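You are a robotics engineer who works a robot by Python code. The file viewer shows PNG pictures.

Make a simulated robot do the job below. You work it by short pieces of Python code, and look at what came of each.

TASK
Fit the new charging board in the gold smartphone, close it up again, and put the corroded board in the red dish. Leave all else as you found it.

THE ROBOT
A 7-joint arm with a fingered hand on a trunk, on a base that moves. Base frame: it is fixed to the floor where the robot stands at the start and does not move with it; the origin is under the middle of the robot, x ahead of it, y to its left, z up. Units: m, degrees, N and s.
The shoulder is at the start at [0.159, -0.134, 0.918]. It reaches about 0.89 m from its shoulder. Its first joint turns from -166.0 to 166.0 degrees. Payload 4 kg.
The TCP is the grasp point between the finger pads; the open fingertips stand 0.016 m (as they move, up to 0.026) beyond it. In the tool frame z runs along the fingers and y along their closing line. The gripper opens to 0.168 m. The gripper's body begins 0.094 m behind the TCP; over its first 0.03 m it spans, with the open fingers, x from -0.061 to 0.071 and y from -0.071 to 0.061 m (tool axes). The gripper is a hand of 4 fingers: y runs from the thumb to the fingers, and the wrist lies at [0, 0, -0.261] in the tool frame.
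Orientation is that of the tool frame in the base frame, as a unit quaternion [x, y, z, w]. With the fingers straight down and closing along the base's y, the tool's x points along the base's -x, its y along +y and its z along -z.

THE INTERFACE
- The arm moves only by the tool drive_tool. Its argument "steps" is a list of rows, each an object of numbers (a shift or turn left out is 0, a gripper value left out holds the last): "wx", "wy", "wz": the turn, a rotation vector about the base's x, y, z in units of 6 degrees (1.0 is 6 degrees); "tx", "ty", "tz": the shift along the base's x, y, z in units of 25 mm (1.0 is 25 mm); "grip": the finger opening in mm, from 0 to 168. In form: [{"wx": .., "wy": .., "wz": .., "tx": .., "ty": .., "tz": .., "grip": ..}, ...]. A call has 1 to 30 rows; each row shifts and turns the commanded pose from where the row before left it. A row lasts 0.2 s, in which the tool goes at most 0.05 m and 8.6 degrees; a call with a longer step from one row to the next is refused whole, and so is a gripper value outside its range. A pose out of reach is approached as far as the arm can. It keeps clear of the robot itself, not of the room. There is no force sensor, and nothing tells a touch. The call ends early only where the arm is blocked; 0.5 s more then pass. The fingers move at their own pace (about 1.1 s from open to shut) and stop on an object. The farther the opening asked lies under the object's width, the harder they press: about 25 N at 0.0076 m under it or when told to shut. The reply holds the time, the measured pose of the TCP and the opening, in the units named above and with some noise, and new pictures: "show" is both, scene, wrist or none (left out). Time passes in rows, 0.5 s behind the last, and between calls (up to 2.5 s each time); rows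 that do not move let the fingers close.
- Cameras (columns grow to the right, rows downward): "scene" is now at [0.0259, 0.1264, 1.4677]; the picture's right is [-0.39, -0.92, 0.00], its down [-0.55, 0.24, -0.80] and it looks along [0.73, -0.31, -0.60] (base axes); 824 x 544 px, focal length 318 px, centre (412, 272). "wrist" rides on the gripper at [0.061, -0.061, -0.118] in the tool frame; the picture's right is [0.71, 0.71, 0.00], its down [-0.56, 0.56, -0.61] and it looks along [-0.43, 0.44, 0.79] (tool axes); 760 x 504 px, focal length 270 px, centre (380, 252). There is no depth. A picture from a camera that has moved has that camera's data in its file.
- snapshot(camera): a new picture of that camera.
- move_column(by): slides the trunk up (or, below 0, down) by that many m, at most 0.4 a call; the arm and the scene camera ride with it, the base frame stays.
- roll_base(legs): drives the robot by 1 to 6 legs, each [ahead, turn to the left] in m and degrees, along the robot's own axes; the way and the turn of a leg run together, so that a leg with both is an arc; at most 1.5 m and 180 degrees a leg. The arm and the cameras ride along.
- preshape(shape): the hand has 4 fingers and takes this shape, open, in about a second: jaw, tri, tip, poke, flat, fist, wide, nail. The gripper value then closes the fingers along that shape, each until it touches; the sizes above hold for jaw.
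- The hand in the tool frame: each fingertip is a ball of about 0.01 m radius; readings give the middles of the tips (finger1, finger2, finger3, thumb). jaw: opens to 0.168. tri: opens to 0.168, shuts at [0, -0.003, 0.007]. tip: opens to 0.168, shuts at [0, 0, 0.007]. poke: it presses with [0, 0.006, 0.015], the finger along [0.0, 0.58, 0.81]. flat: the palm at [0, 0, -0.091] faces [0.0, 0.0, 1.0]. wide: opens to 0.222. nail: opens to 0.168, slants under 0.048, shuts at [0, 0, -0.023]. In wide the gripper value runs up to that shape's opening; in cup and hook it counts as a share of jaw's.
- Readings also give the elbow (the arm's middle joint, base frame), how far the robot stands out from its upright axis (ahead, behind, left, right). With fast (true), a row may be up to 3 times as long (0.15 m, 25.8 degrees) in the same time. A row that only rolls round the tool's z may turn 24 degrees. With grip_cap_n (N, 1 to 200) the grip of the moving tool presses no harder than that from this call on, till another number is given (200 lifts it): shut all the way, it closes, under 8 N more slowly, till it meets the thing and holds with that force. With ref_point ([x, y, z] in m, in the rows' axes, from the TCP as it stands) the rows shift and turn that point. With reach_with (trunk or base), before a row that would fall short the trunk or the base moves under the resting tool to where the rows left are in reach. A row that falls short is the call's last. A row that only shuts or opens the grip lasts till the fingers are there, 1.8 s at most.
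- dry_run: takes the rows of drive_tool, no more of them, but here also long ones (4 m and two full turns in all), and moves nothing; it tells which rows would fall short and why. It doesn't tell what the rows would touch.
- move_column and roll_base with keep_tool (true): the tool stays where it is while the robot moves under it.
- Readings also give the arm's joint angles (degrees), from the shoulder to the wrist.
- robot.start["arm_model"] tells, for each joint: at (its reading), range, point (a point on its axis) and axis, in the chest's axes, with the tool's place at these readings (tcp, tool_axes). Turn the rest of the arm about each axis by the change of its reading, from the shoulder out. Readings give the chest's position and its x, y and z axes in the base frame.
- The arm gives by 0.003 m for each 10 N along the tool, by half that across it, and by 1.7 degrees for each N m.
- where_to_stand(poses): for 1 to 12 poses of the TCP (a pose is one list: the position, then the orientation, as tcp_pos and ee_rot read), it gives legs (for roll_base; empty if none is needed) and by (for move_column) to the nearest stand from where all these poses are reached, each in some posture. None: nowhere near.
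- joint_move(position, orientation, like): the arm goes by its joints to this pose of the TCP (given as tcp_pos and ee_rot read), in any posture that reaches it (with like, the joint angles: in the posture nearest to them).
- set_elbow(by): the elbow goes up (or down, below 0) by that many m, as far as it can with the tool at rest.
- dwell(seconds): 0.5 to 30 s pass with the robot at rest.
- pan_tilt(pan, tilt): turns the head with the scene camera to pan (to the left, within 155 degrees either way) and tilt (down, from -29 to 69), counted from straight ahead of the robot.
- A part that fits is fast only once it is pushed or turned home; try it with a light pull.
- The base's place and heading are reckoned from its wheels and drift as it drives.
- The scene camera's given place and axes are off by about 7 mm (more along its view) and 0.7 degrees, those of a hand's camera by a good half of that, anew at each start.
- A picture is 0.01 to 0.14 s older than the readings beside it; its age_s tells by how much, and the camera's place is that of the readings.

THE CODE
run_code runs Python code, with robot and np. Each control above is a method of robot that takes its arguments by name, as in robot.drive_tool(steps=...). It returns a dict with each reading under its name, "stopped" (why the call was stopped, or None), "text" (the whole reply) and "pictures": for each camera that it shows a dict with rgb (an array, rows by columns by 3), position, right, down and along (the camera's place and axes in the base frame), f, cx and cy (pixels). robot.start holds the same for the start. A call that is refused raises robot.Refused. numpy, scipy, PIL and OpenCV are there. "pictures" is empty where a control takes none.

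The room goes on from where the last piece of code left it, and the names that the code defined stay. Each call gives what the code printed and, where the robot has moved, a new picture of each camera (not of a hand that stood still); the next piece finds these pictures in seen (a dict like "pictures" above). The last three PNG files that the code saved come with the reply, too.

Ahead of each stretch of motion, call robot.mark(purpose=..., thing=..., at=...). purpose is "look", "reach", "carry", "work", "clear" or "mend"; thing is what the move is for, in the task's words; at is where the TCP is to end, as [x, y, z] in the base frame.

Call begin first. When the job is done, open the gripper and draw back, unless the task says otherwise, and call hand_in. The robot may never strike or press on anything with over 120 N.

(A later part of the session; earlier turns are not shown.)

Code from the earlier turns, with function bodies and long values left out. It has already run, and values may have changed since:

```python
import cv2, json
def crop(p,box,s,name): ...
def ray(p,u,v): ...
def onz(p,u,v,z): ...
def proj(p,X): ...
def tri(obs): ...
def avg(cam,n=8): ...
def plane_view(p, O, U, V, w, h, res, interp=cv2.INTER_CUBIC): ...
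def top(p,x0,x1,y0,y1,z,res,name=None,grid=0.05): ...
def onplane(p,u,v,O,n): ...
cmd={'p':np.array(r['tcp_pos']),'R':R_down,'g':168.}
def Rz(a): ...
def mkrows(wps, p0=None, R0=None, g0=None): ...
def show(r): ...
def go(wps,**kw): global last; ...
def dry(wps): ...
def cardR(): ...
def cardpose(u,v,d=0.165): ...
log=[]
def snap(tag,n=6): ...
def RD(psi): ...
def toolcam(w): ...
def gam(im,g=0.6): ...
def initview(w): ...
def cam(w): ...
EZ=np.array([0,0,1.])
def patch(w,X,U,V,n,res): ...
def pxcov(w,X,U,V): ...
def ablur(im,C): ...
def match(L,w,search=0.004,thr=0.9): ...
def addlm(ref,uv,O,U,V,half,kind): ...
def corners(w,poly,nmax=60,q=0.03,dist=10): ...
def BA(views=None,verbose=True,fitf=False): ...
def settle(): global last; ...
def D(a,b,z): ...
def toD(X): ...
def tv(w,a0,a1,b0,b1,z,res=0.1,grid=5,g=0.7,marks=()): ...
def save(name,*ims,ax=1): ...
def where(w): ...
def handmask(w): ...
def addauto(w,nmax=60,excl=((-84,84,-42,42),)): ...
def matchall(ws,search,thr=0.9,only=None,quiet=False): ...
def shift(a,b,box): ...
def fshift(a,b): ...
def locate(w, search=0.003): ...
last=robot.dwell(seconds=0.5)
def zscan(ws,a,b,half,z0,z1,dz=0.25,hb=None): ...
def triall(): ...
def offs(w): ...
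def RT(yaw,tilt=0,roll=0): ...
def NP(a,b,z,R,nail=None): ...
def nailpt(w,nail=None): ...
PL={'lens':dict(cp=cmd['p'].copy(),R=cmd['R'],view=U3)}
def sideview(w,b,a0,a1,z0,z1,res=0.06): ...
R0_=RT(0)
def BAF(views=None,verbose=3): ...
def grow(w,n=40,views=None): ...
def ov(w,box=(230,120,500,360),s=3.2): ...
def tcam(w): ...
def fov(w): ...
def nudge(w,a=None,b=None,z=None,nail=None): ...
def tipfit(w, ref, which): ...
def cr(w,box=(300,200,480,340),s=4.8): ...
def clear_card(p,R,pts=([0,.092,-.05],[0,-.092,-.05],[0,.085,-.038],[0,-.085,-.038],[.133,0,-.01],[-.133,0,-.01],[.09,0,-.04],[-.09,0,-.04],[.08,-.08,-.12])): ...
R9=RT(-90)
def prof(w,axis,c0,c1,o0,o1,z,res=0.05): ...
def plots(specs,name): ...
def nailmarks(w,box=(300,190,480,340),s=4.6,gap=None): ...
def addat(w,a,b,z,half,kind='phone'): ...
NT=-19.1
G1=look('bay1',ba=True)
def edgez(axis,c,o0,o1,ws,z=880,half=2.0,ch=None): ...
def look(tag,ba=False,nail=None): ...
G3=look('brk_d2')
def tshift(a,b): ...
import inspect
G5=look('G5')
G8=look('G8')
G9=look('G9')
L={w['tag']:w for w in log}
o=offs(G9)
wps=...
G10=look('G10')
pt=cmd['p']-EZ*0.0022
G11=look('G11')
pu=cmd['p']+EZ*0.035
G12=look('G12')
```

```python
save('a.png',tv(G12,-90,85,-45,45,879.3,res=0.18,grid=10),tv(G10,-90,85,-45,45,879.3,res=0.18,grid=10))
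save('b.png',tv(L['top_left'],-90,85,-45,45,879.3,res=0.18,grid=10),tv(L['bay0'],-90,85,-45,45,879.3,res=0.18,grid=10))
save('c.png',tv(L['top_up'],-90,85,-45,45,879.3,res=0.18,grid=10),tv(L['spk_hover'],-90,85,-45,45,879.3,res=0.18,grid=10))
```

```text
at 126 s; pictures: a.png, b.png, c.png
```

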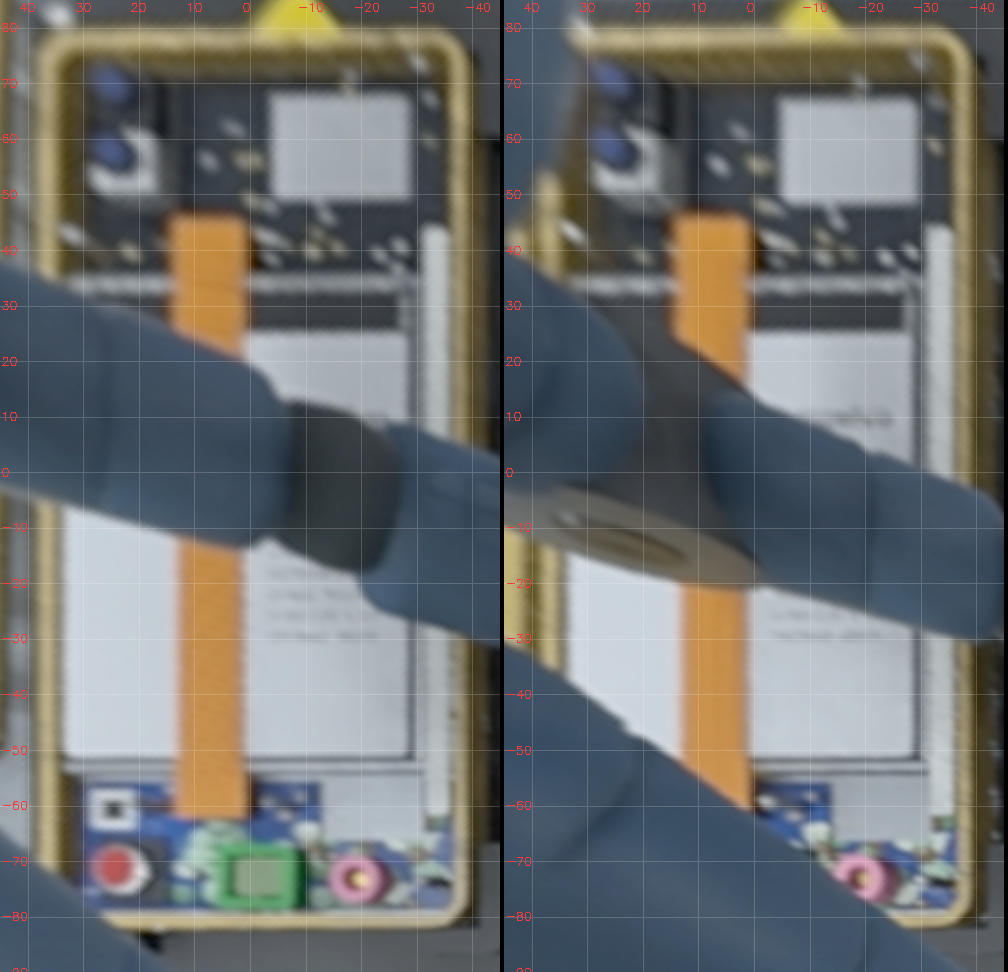

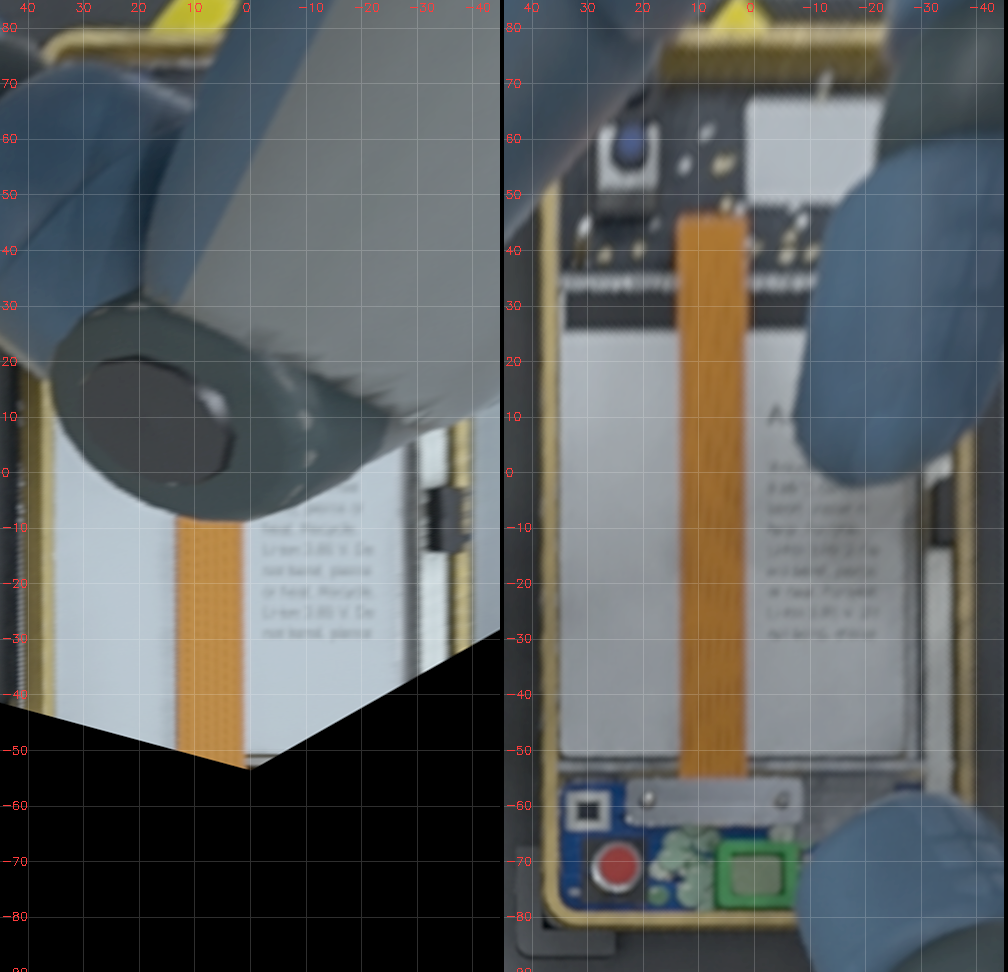

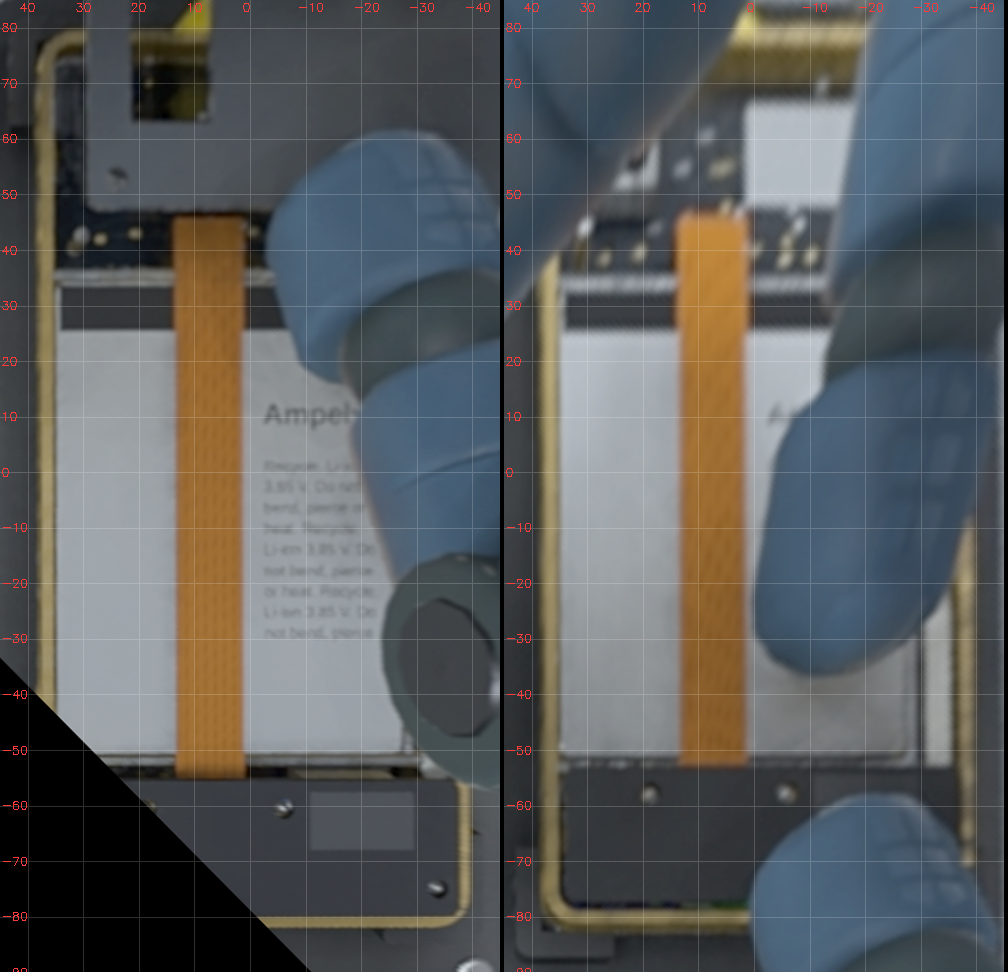

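```python
o=np.array([2.3,0.5,-1.0])/1e3
pt=NP(-7.9,7.4,890,R9,NT)-o
robot.mark(purpose='reach',thing='orange flex cable',at=list(NP(-7.9,7.4,877,R9,NT)))
wps=[dict(p=NP(-10,0,900,R9,NT)-o,R=R9,g=98,step=0.02,rstep=15),dict(p=pt,step=0.005),dict(n=2)]
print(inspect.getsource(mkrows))
r=go(wps)
F0=look('F0'); print(last['opening'],last['fingertips'])
save('a.png',gam(F0['rgb']))
save('b.png',tv(F0,-90,85,-45,45,879.3,res=0.18,grid=10))
```

```text
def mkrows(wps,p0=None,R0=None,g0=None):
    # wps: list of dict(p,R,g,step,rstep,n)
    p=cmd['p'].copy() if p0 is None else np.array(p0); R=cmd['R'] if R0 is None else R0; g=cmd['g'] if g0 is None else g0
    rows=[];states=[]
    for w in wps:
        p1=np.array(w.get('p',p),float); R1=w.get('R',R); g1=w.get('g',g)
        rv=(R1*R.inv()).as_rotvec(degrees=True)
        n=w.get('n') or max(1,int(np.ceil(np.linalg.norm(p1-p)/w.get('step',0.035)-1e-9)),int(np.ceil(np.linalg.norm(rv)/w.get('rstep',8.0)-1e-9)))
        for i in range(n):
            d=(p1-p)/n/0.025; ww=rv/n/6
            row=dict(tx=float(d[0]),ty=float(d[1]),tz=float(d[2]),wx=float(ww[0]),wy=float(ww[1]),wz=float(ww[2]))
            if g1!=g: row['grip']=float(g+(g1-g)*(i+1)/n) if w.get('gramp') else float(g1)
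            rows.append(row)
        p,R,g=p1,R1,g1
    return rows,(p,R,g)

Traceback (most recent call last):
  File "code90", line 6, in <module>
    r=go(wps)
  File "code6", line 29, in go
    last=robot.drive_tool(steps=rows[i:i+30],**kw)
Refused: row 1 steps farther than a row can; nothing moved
at 126 s; pictures: scene, wrist
```

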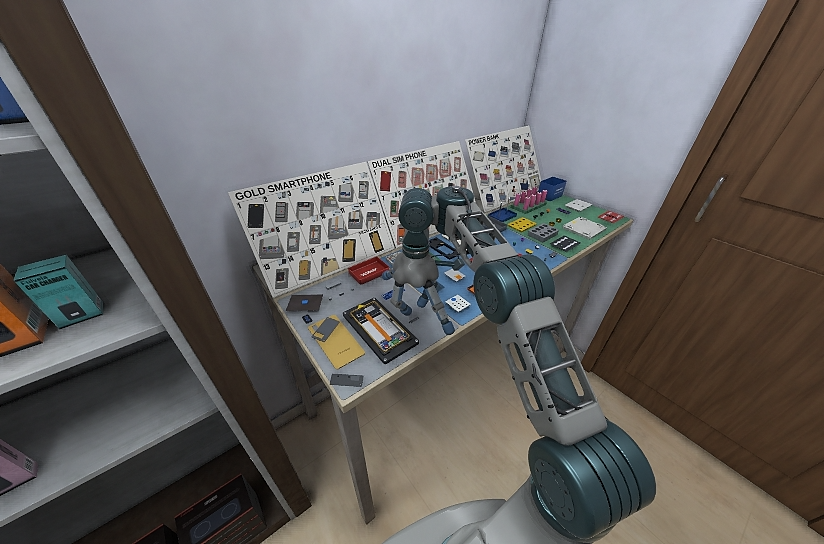

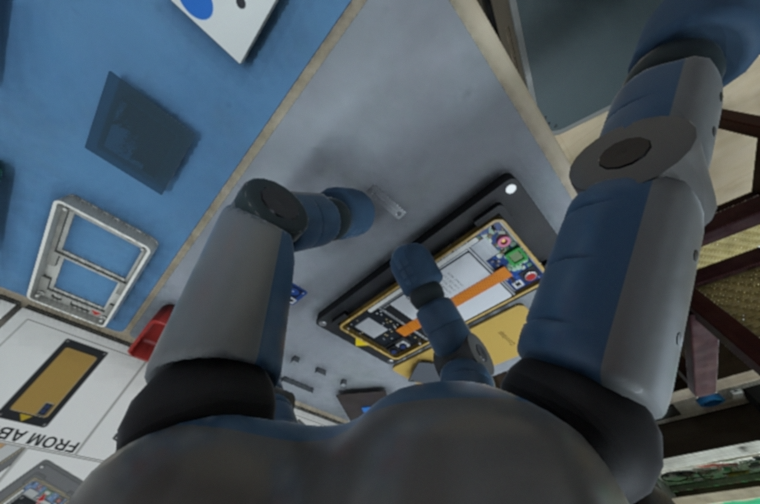

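```python
wps=[dict(p=NP(-10,0,900,R9,NT)-o,R=R9,g=98,step=0.02,rstep=8.2),dict(p=pt,step=0.005),dict(n=1)]
r=go(wps)
F0=look('F0'); print(last['opening'],last['fingertips'])
save('a.png',gam(F0['rgb']))
save('b.png',tv(F0,-90,85,-45,45,879.3,res=0.18,grid=10))
```

```text
t 129.5 stopped None tcp [0.5586, -0.0143, 0.9092] err mm [ 2.4  1.2 -0.9] rot err [-0.18  0.14  0.31] open 0.0978 tips [0.0001, 0.0582, 0.0072] [0.0008, -0.0582, 0.0079] q [84.3, -98.6, 49.8, 40.1, -21.6, 90.3, 20.8]
F0 n 57 67 sd [0.05 0.05 0.11] nail [ -8.81   7.97 890.42] p-cmd [ 1.33  0.87 -0.59] R-cmd [-0.17  0.18  0.28]
0.0978 [[0.1245, 0.0002, -0.0128], [0.0001, 0.0582, 0.0072], [-0.1243, 0.0007, -0.0132], [0.0008, -0.0582, 0.0079]]
at 130 s; pictures: scene, wrist, a.png, b.png
```

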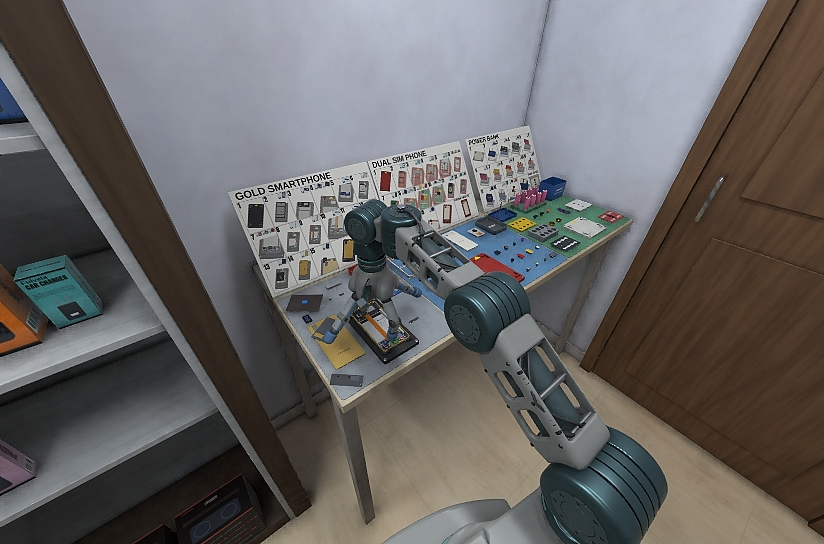

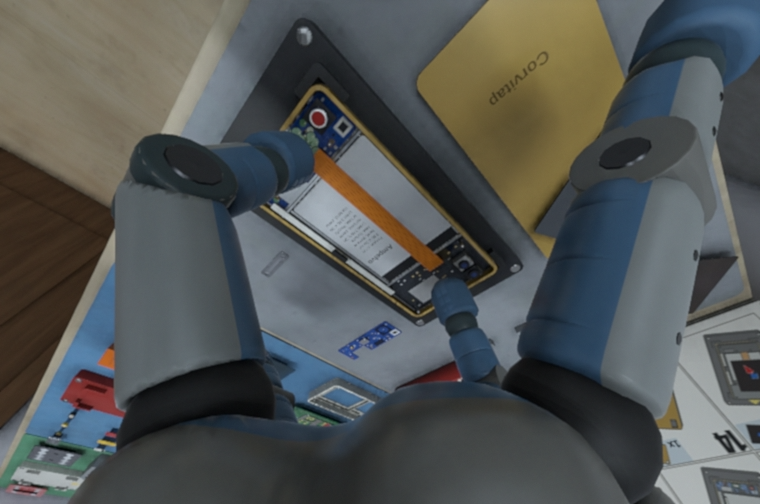

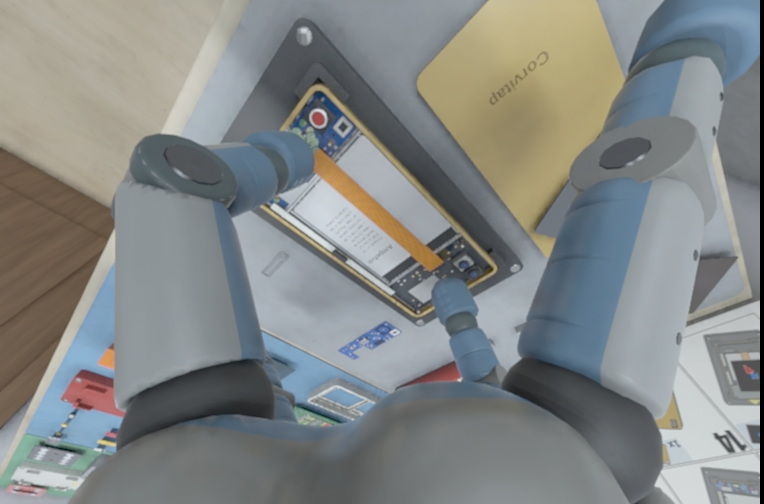

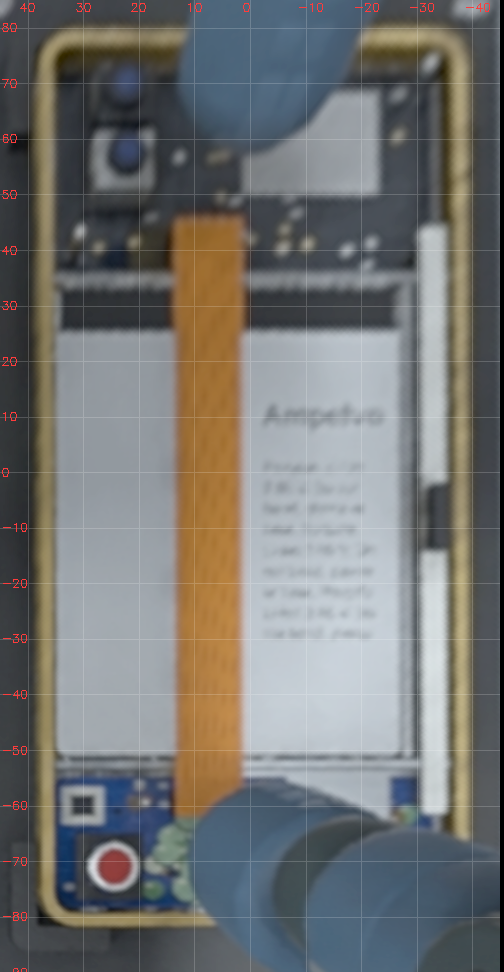

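```python
def capsule_overlay(w,idx,slants,box,s=6,Ld=18,r=10):
    im=cr(w,box,s).copy(); c=tcam(w) if 0 else cam(w)
    t=np.array(w['tips'][idx])*1e3; sg=np.sign(t[1])
    def circ(P,r,col):
        X=w['p']+w['R'].apply(P/1e3); v=X-c['position']; d=np.linalg.norm(v); v/=d
        u=np.cross(v,[0,0,1.]); u/=np.linalg.norm(u); u2=np.cross(v,u); rr=r/1e3
        k=rr/np.sqrt(1-(rr/d)**2)
        pts=[X+k*(np.cos(a)*u+np.sin(a)*u2) for a in np.linspace(0,2*np.pi,60)]
        uv=((proj(c,pts)-box[:2]+0.5)*s).astype(np.int32); cv2.polylines(im,[uv],True,col,1)
    circ(t,r,(255,255,0))
    for sl,col in zip(slants,[(255,0,0),(0,255,0),(0,255,255)]):
        a=np.radians(sl); circ(t+Ld*np.array([0,sg*np.sin(a),-np.cos(a)]),r,col)
    return im
save('a.png',capsule_overlay(F0,1,(10,25,40),(410,260,510,390),5),capsule_overlay(G3,1,(10,25,40),(370,230,470,360),5))
save('b.png',capsule_overlay(F0,3,(10,25,40),(210,110,330,220),4.2),capsule_overlay(G3,3,(10,25,40),(270,160,390,270),4.2))
```

```text
at 130 s; pictures: a.png, t.png, b.png
```

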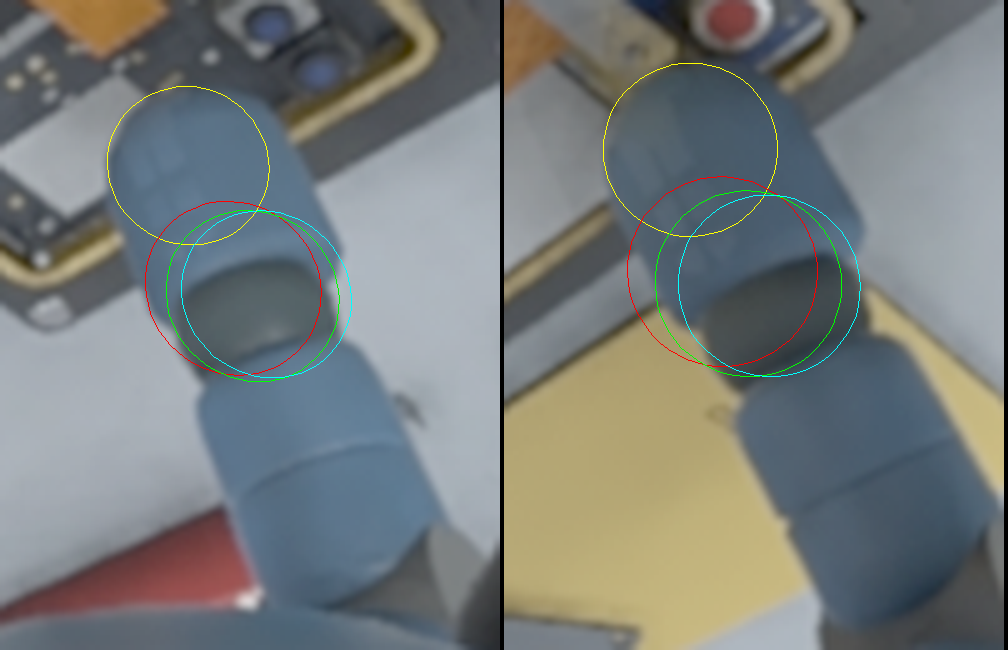

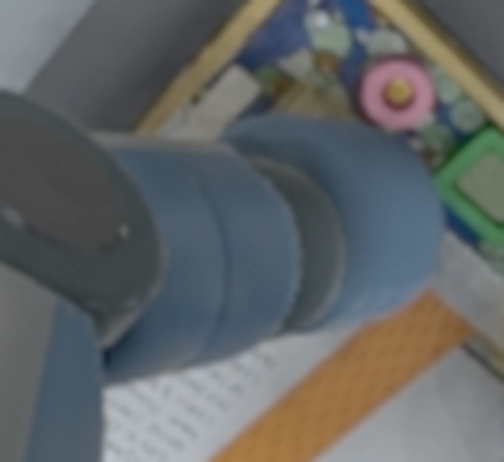

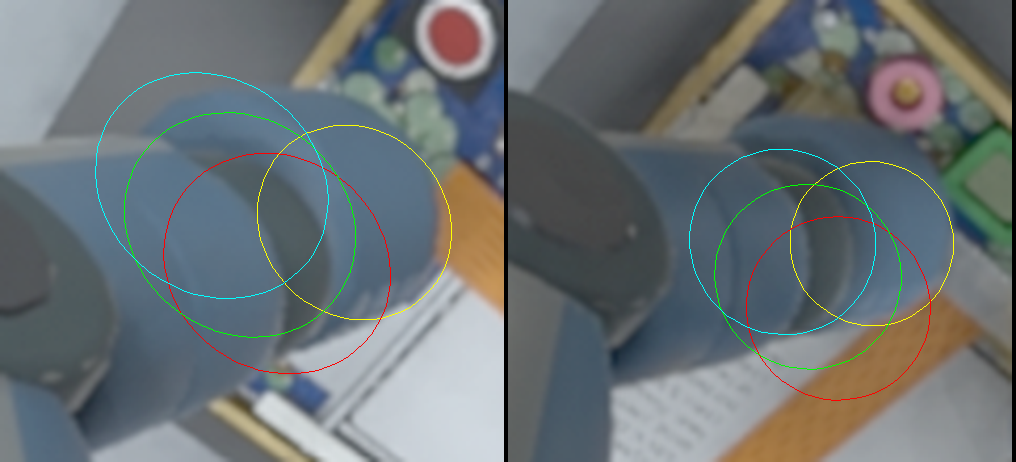

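```python
pt=nudge(F0,-8.0,7.45,877.0,nail=NT)
r=go([dict(p=pt+EZ*0.004,step=0.005),dict(p=pt,step=0.002)])
F1=look('F1'); print(last['opening'],last['fingertips']); print(shift(F0,F1,(430,275,485,330)),shift(F0,F1,(235,128,312,200)))
save('a.png',cr(F1,(260,100,380,220),4.2),cr(F1,(400,230,520,350),4.2))
```

```text
t 130.6 stopped None tcp [0.5587, -0.0152, 0.8968] err mm [1.5 0.6 0.1] rot err [-0.2   0.3   0.31] open 0.0977 tips [0.0001, 0.0582, 0.0072] [0.0008, -0.0582, 0.0079] q [86.4, -100.4, 52.9, 37.1, -22.2, 90.3, 21.2]
F1 n 31 38 sd [0.05 0.05 0.12] nail [ -7.86   7.55 877.67] p-cmd [1.49 1.03 0.09] R-cmd [-0.22  0.33  0.31]
0.0977 [[0.1245, 0.0002, -0.0128], [0.0001, 0.0582, 0.0072], [-0.1243, 0.0007, -0.0132], [0.0008, -0.0582, 0.0079]]
(array([-0.15,  0.11]), 0.37) (array([-0.43,  0.58]), 0.47)
at 132 s; pictures: scene, wrist, t.png, a.png
```

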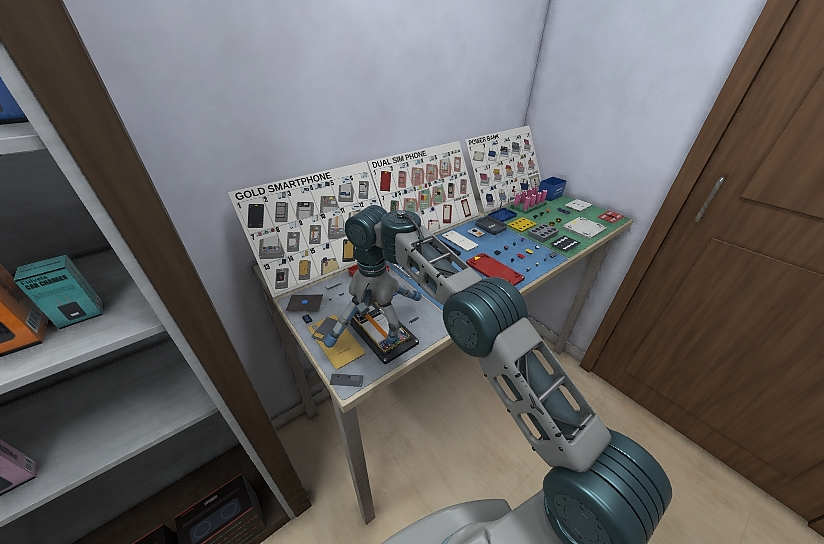

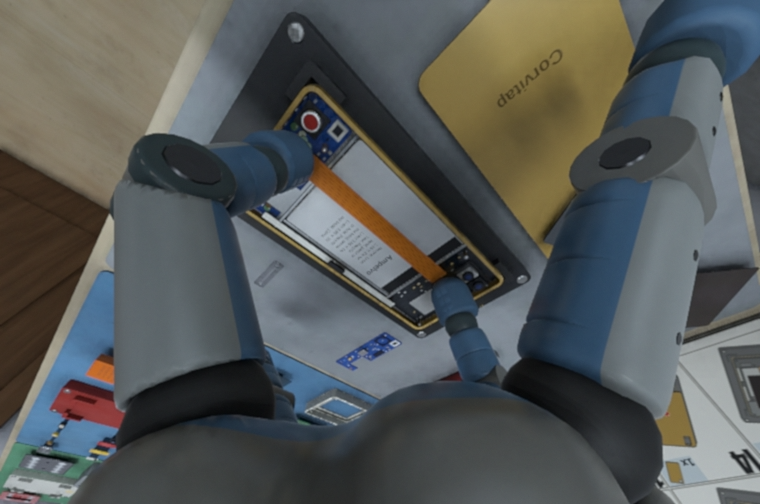

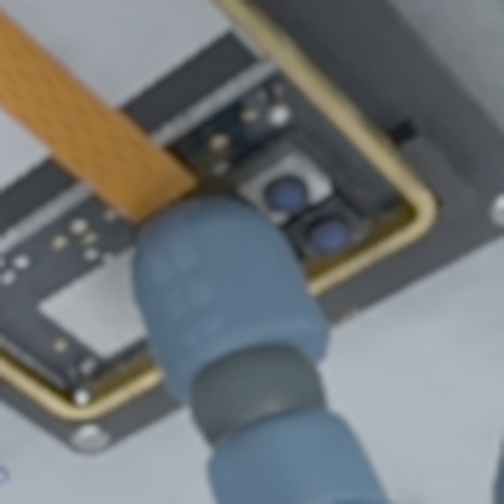

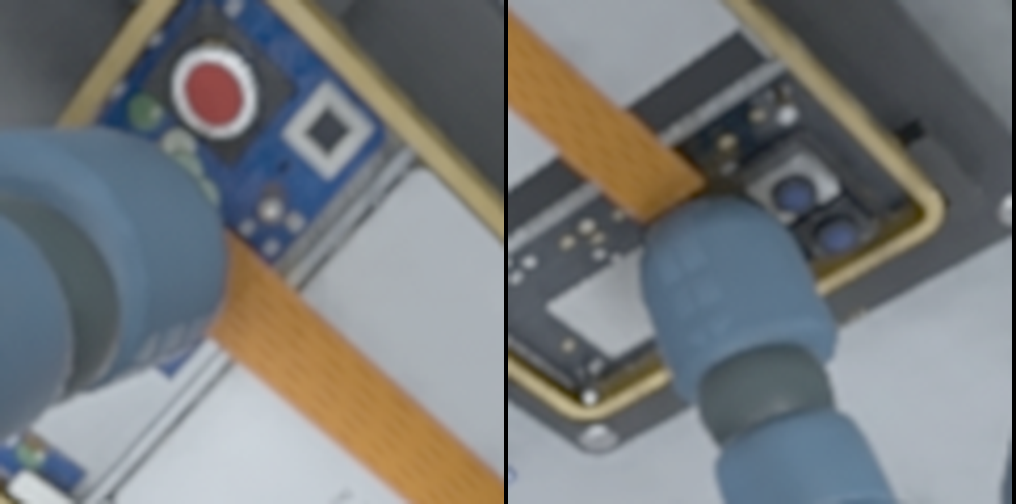

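```python
r=go([dict(g=90.5,n=1),dict(n=1),dict(g=83,n=1),dict(n=3)])
F2=look('F2'); print(last['opening'],last['fingertips'])
save('a.png',cr(F2,(260,100,380,220),4.2),cr(F2,(400,230,520,350),4.2))
```

```text
t 136.7 stopped None tcp [0.5591, -0.0155, 0.8965] err mm [ 1.9  0.3 -0.2] rot err [0.07 0.09 0.15] open 0.0825 tips [-0.0002, 0.0499, 0.0068] [-0.0003, -0.0504, 0.0065] q [86.8, -100.7, 53.1, 36.8, -22.3, 90.1, 21.3]
F2 n 33 41 sd [0.06 0.06 0.13] nail [ -7.38   7.4  877.21] p-cmd [ 1.88  0.93 -0.37] R-cmd [-0.01 -0.01  0.18]
0.0825 [[0.1081, -0.0006, -0.0002], [-0.0002, 0.0499, 0.0068], [-0.1079, 0.0003, -0.0013], [-0.0003, -0.0504, 0.0065]]
at 137 s; pictures: scene, wrist, t.png, a.png
```

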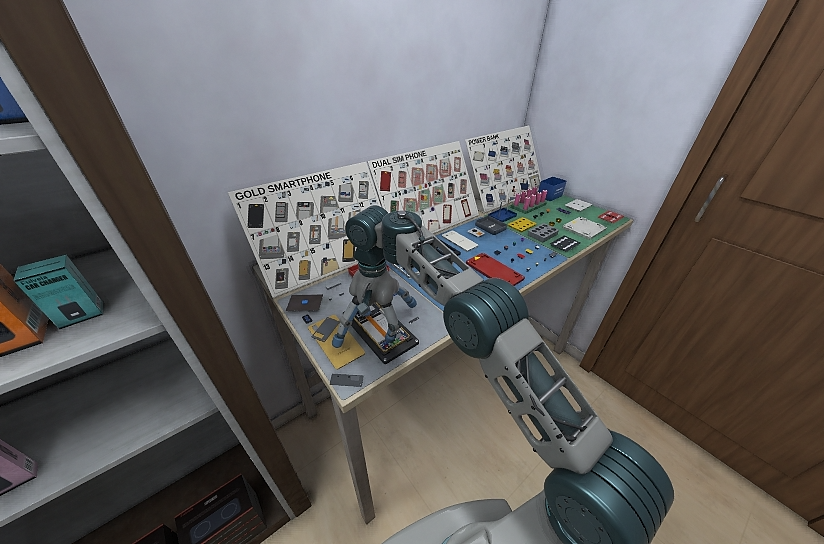

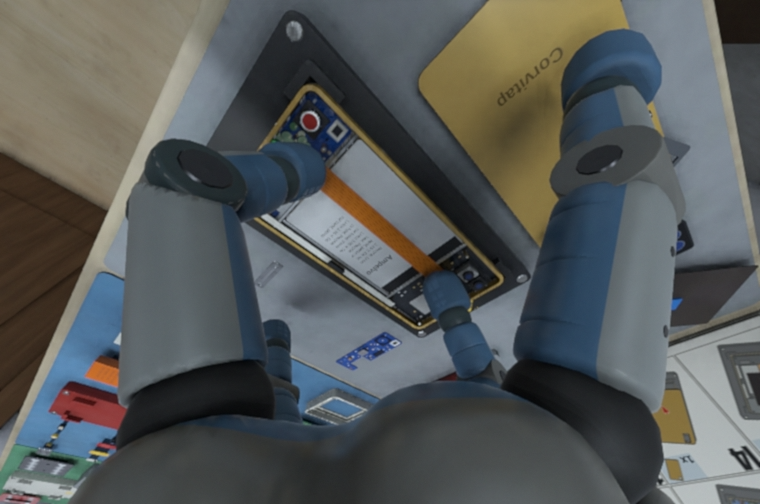

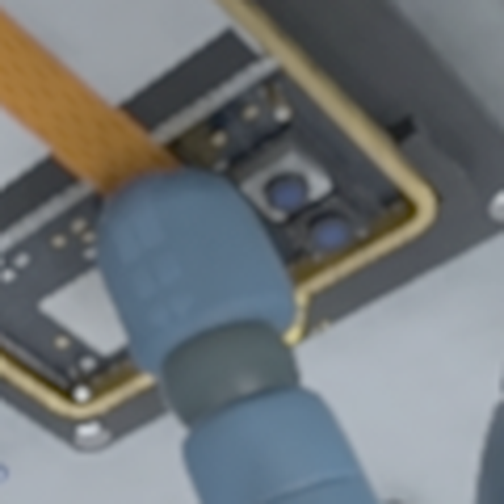

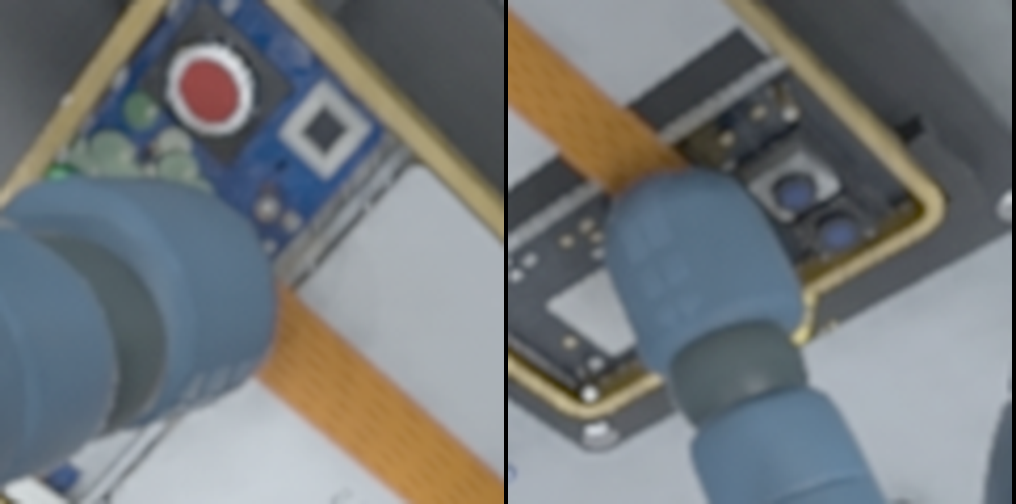

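```python
r=go([dict(g=79.5,n=1),dict(n=2)])
F3=look('F3'); print(last['opening'],last['fingertips'])
save('a.png',cr(F3,(260,100,380,220),4.2),cr(F3,(400,230,520,350),4.2))
```

```text
t 138.0 stopped None tcp [0.559, -0.0156, 0.8964] err mm [ 1.8  0.2 -0.3] rot err [0.07 0.09 0.15] open 0.0825 tips [-0.0002, 0.0499, 0.0068] [-0.0003, -0.0504, 0.0065] q [86.8, -100.7, 53.1, 36.9, -22.3, 90.1, 21.3]
F3 n 44 55 sd [0.06 0.06 0.12] nail [ -7.52   7.38 877.06] p-cmd [ 1.75  0.88 -0.53] R-cmd [-0.03  0.    0.18]
0.0825 [[0.0996, -0.0004, 0.0052], [-0.0002, 0.0499, 0.0068], [-0.1002, 0.0004, 0.0046], [-0.0003, -0.0504, 0.0065]]
at 138 s; pictures: scene, wrist, t.png, a.png
```

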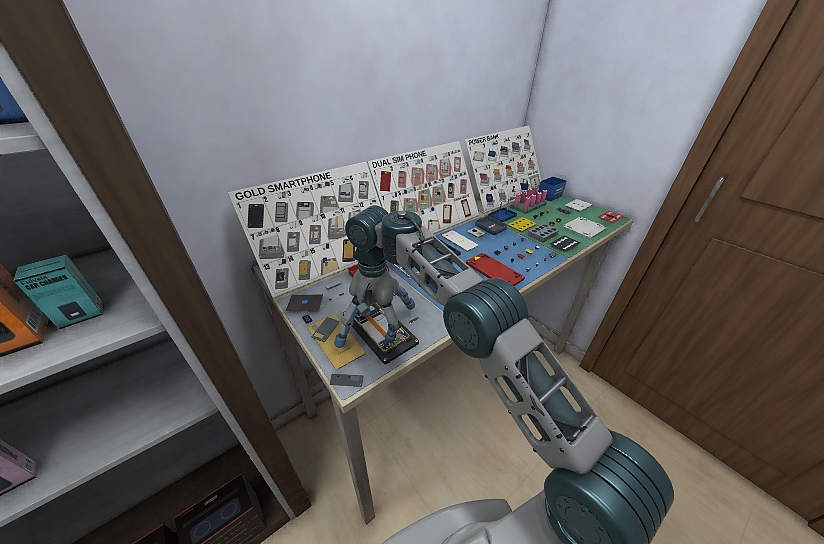

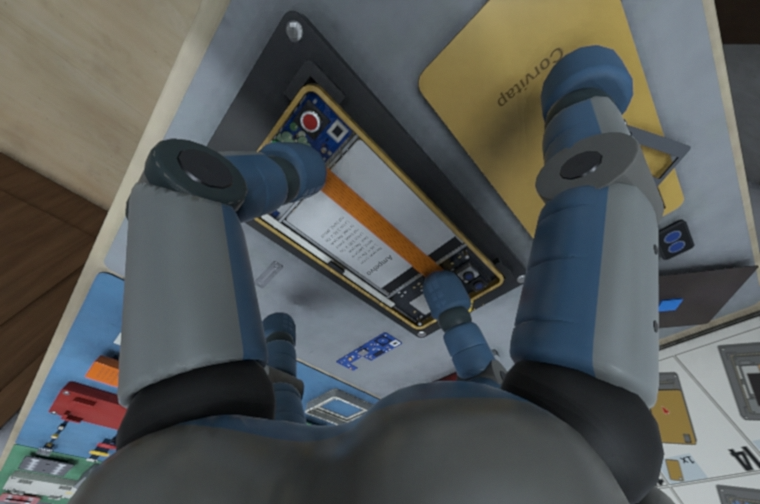

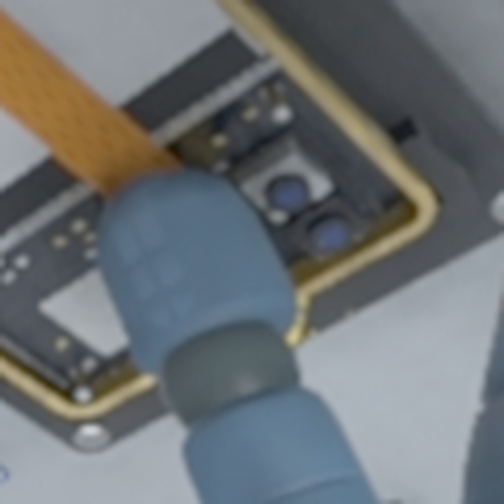

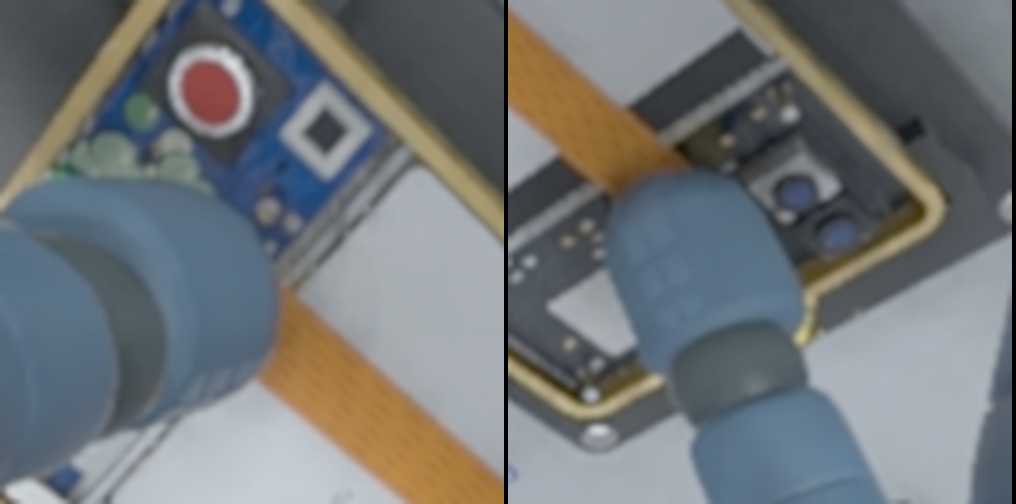

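```python
p0=cmd['p'].copy()
robot.mark(purpose='work',thing='orange flex cable',at=list(p0+EZ*0.011))
r=go([dict(p=p0+EZ*0.011,step=0.0025)])
F4=look('F4'); print(last['opening'],last['fingertips']); print(shift(F3,F4,(345,190,415,262)))
save('a.png',cr(F3,(280,110,480,320),2.6),cr(F4,(280,110,480,320),2.6))
```

```text
t 139.4 stopped None tcp [0.5586, -0.0141, 0.9068] err mm [ 1.4  1.7 -0.9] rot err [0.07 0.09 0.15] open 0.083 tips [-0.0002, 0.0499, 0.0068] [-0.0003, -0.0504, 0.0065] q [84.5, -98.7, 50.2, 39.7, -21.7, 90.1, 20.9]
F4 n 48 57 sd [0.06 0.05 0.13] nail [ -7.19   7.69 888.17] p-cmd [ 1.98  1.26 -0.41] R-cmd [-0.03 -0.05  0.21]
0.083 [[0.0972, -0.0006, 0.0051], [-0.0002, 0.0499, 0.0068], [-0.0984, -0.0004, 0.0052], [-0.0003, -0.0504, 0.0065]]
(array([-0.47, -0.61]), 0.23)
at 139 s; pictures: scene, wrist, t.png, a.png
```

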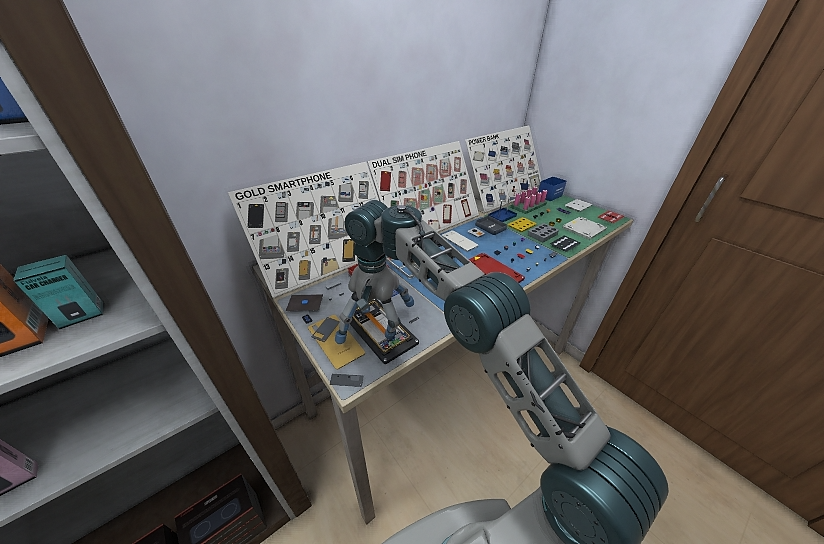

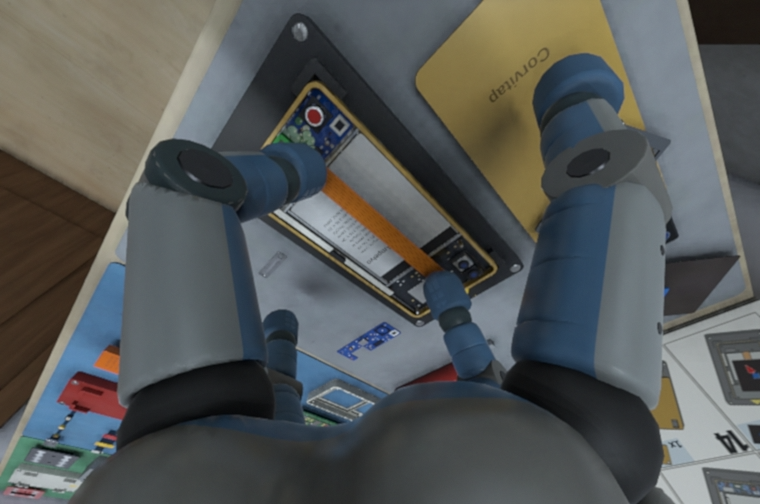

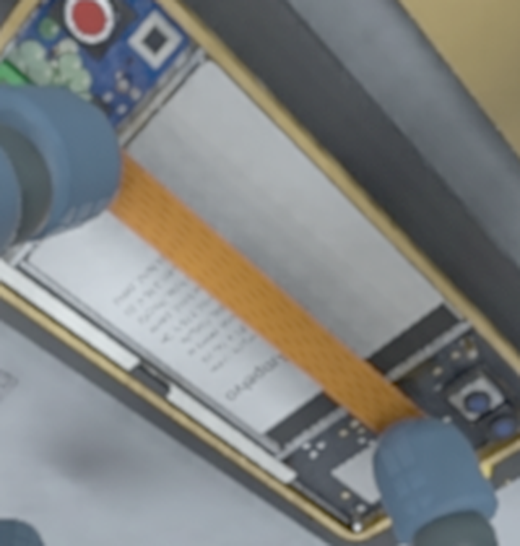

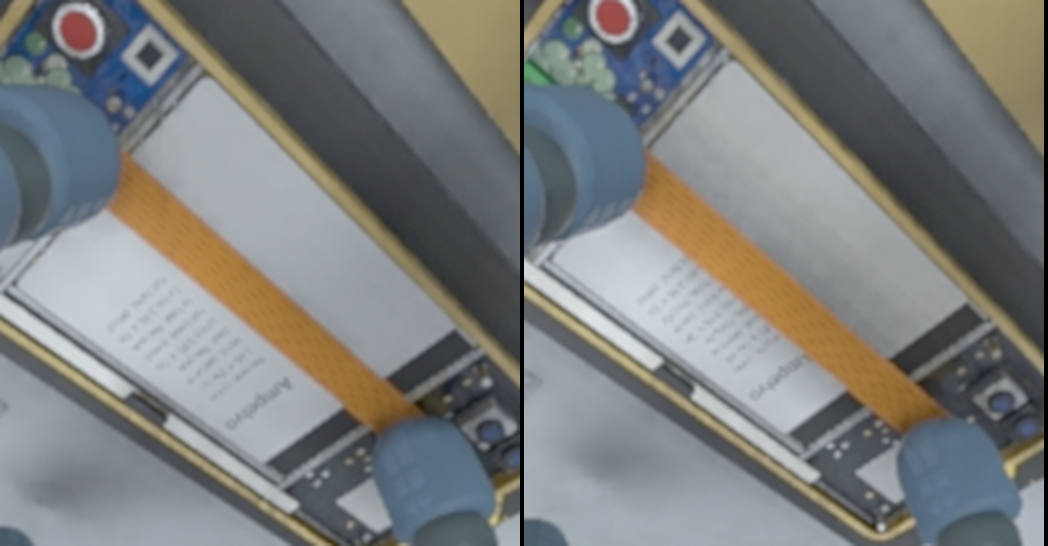

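```python
PL['flex']=dict(grip=F3,lift=F4,orig=F1,R=R9)
save('a.png',*[tv(w,25,82,-42,10,877,res=0.15) for w in (G12,G10,F1)])
save('b.png',*[tv(w,-25,5,-42,-20,877,res=0.1) for w in (F1,F0,L['top_left'],L['bay0'])])
save('c.png',*[tv(w,-82,-45,-42,-10,877,res=0.13) for w in (G12,G10,G5,G1)])
```

```text
at 139 s; pictures: a.png, b.png, c.png
```

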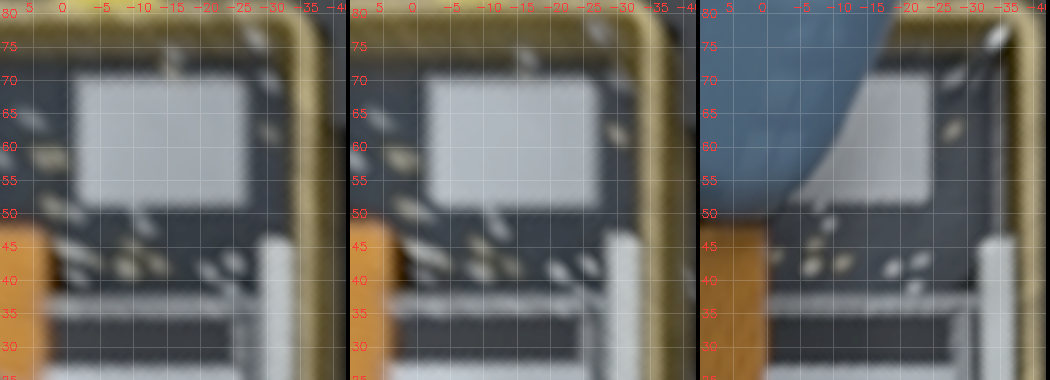

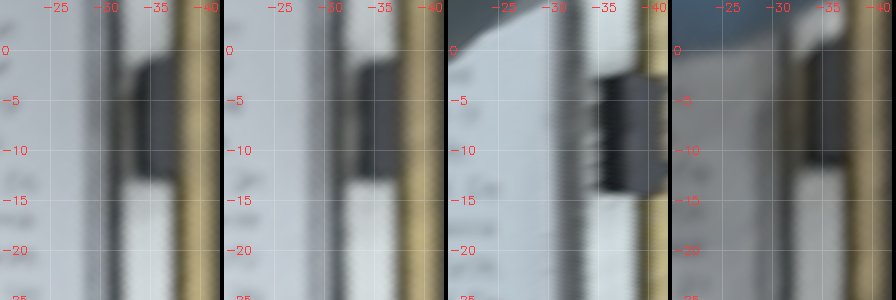

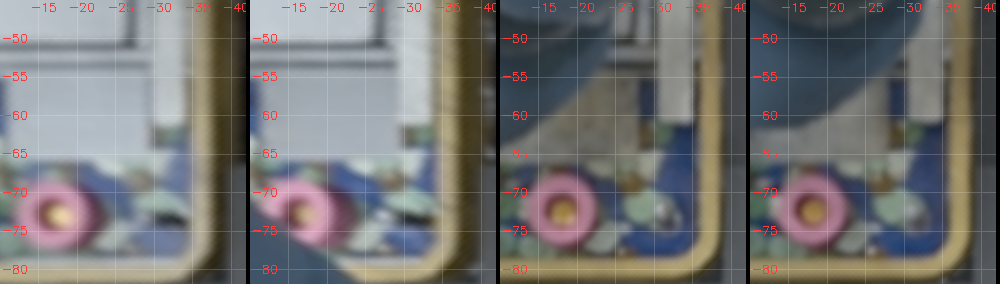

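```python
plots([('coax b z879','b',-42,-24,879,[(G12,-45,-25),(G10,-45,-25),(G5,-50,-40),(F1,-35,-20),(F0,-35,-20),(L['bay0'],-35,-20),(L['top_left'],-24,-17)]),
       ('clip b z879','b',-42,-24,879,[(F1,-10,-6),(F0,-10,-6),(L['bay0'],-9,-6),(L['top_left'],-11,-6)])],'a.png')
plots([('clip a z879','a',-19,3,879,[(F1,-35.5,-34),(F0,-35.5,-34),(L['bay0'],-35.5,-34),(L['top_left'],-38,-36)]),
 ('can b z877','b',-30,-18,877,[(G12,55,66),(G10,55,66),(F1,54,62),(F0,54,62),(F4,54,60)]),
 ('can a z877','a',46,74,877,[(G12,-22,-16),(G10,-22,-16),(F1,-22,-18),(F0,-22,-18),(L['bay0'],-15,-5)])],'b.png')
```

```text
at 139 s; pictures: a.png, b.png
```

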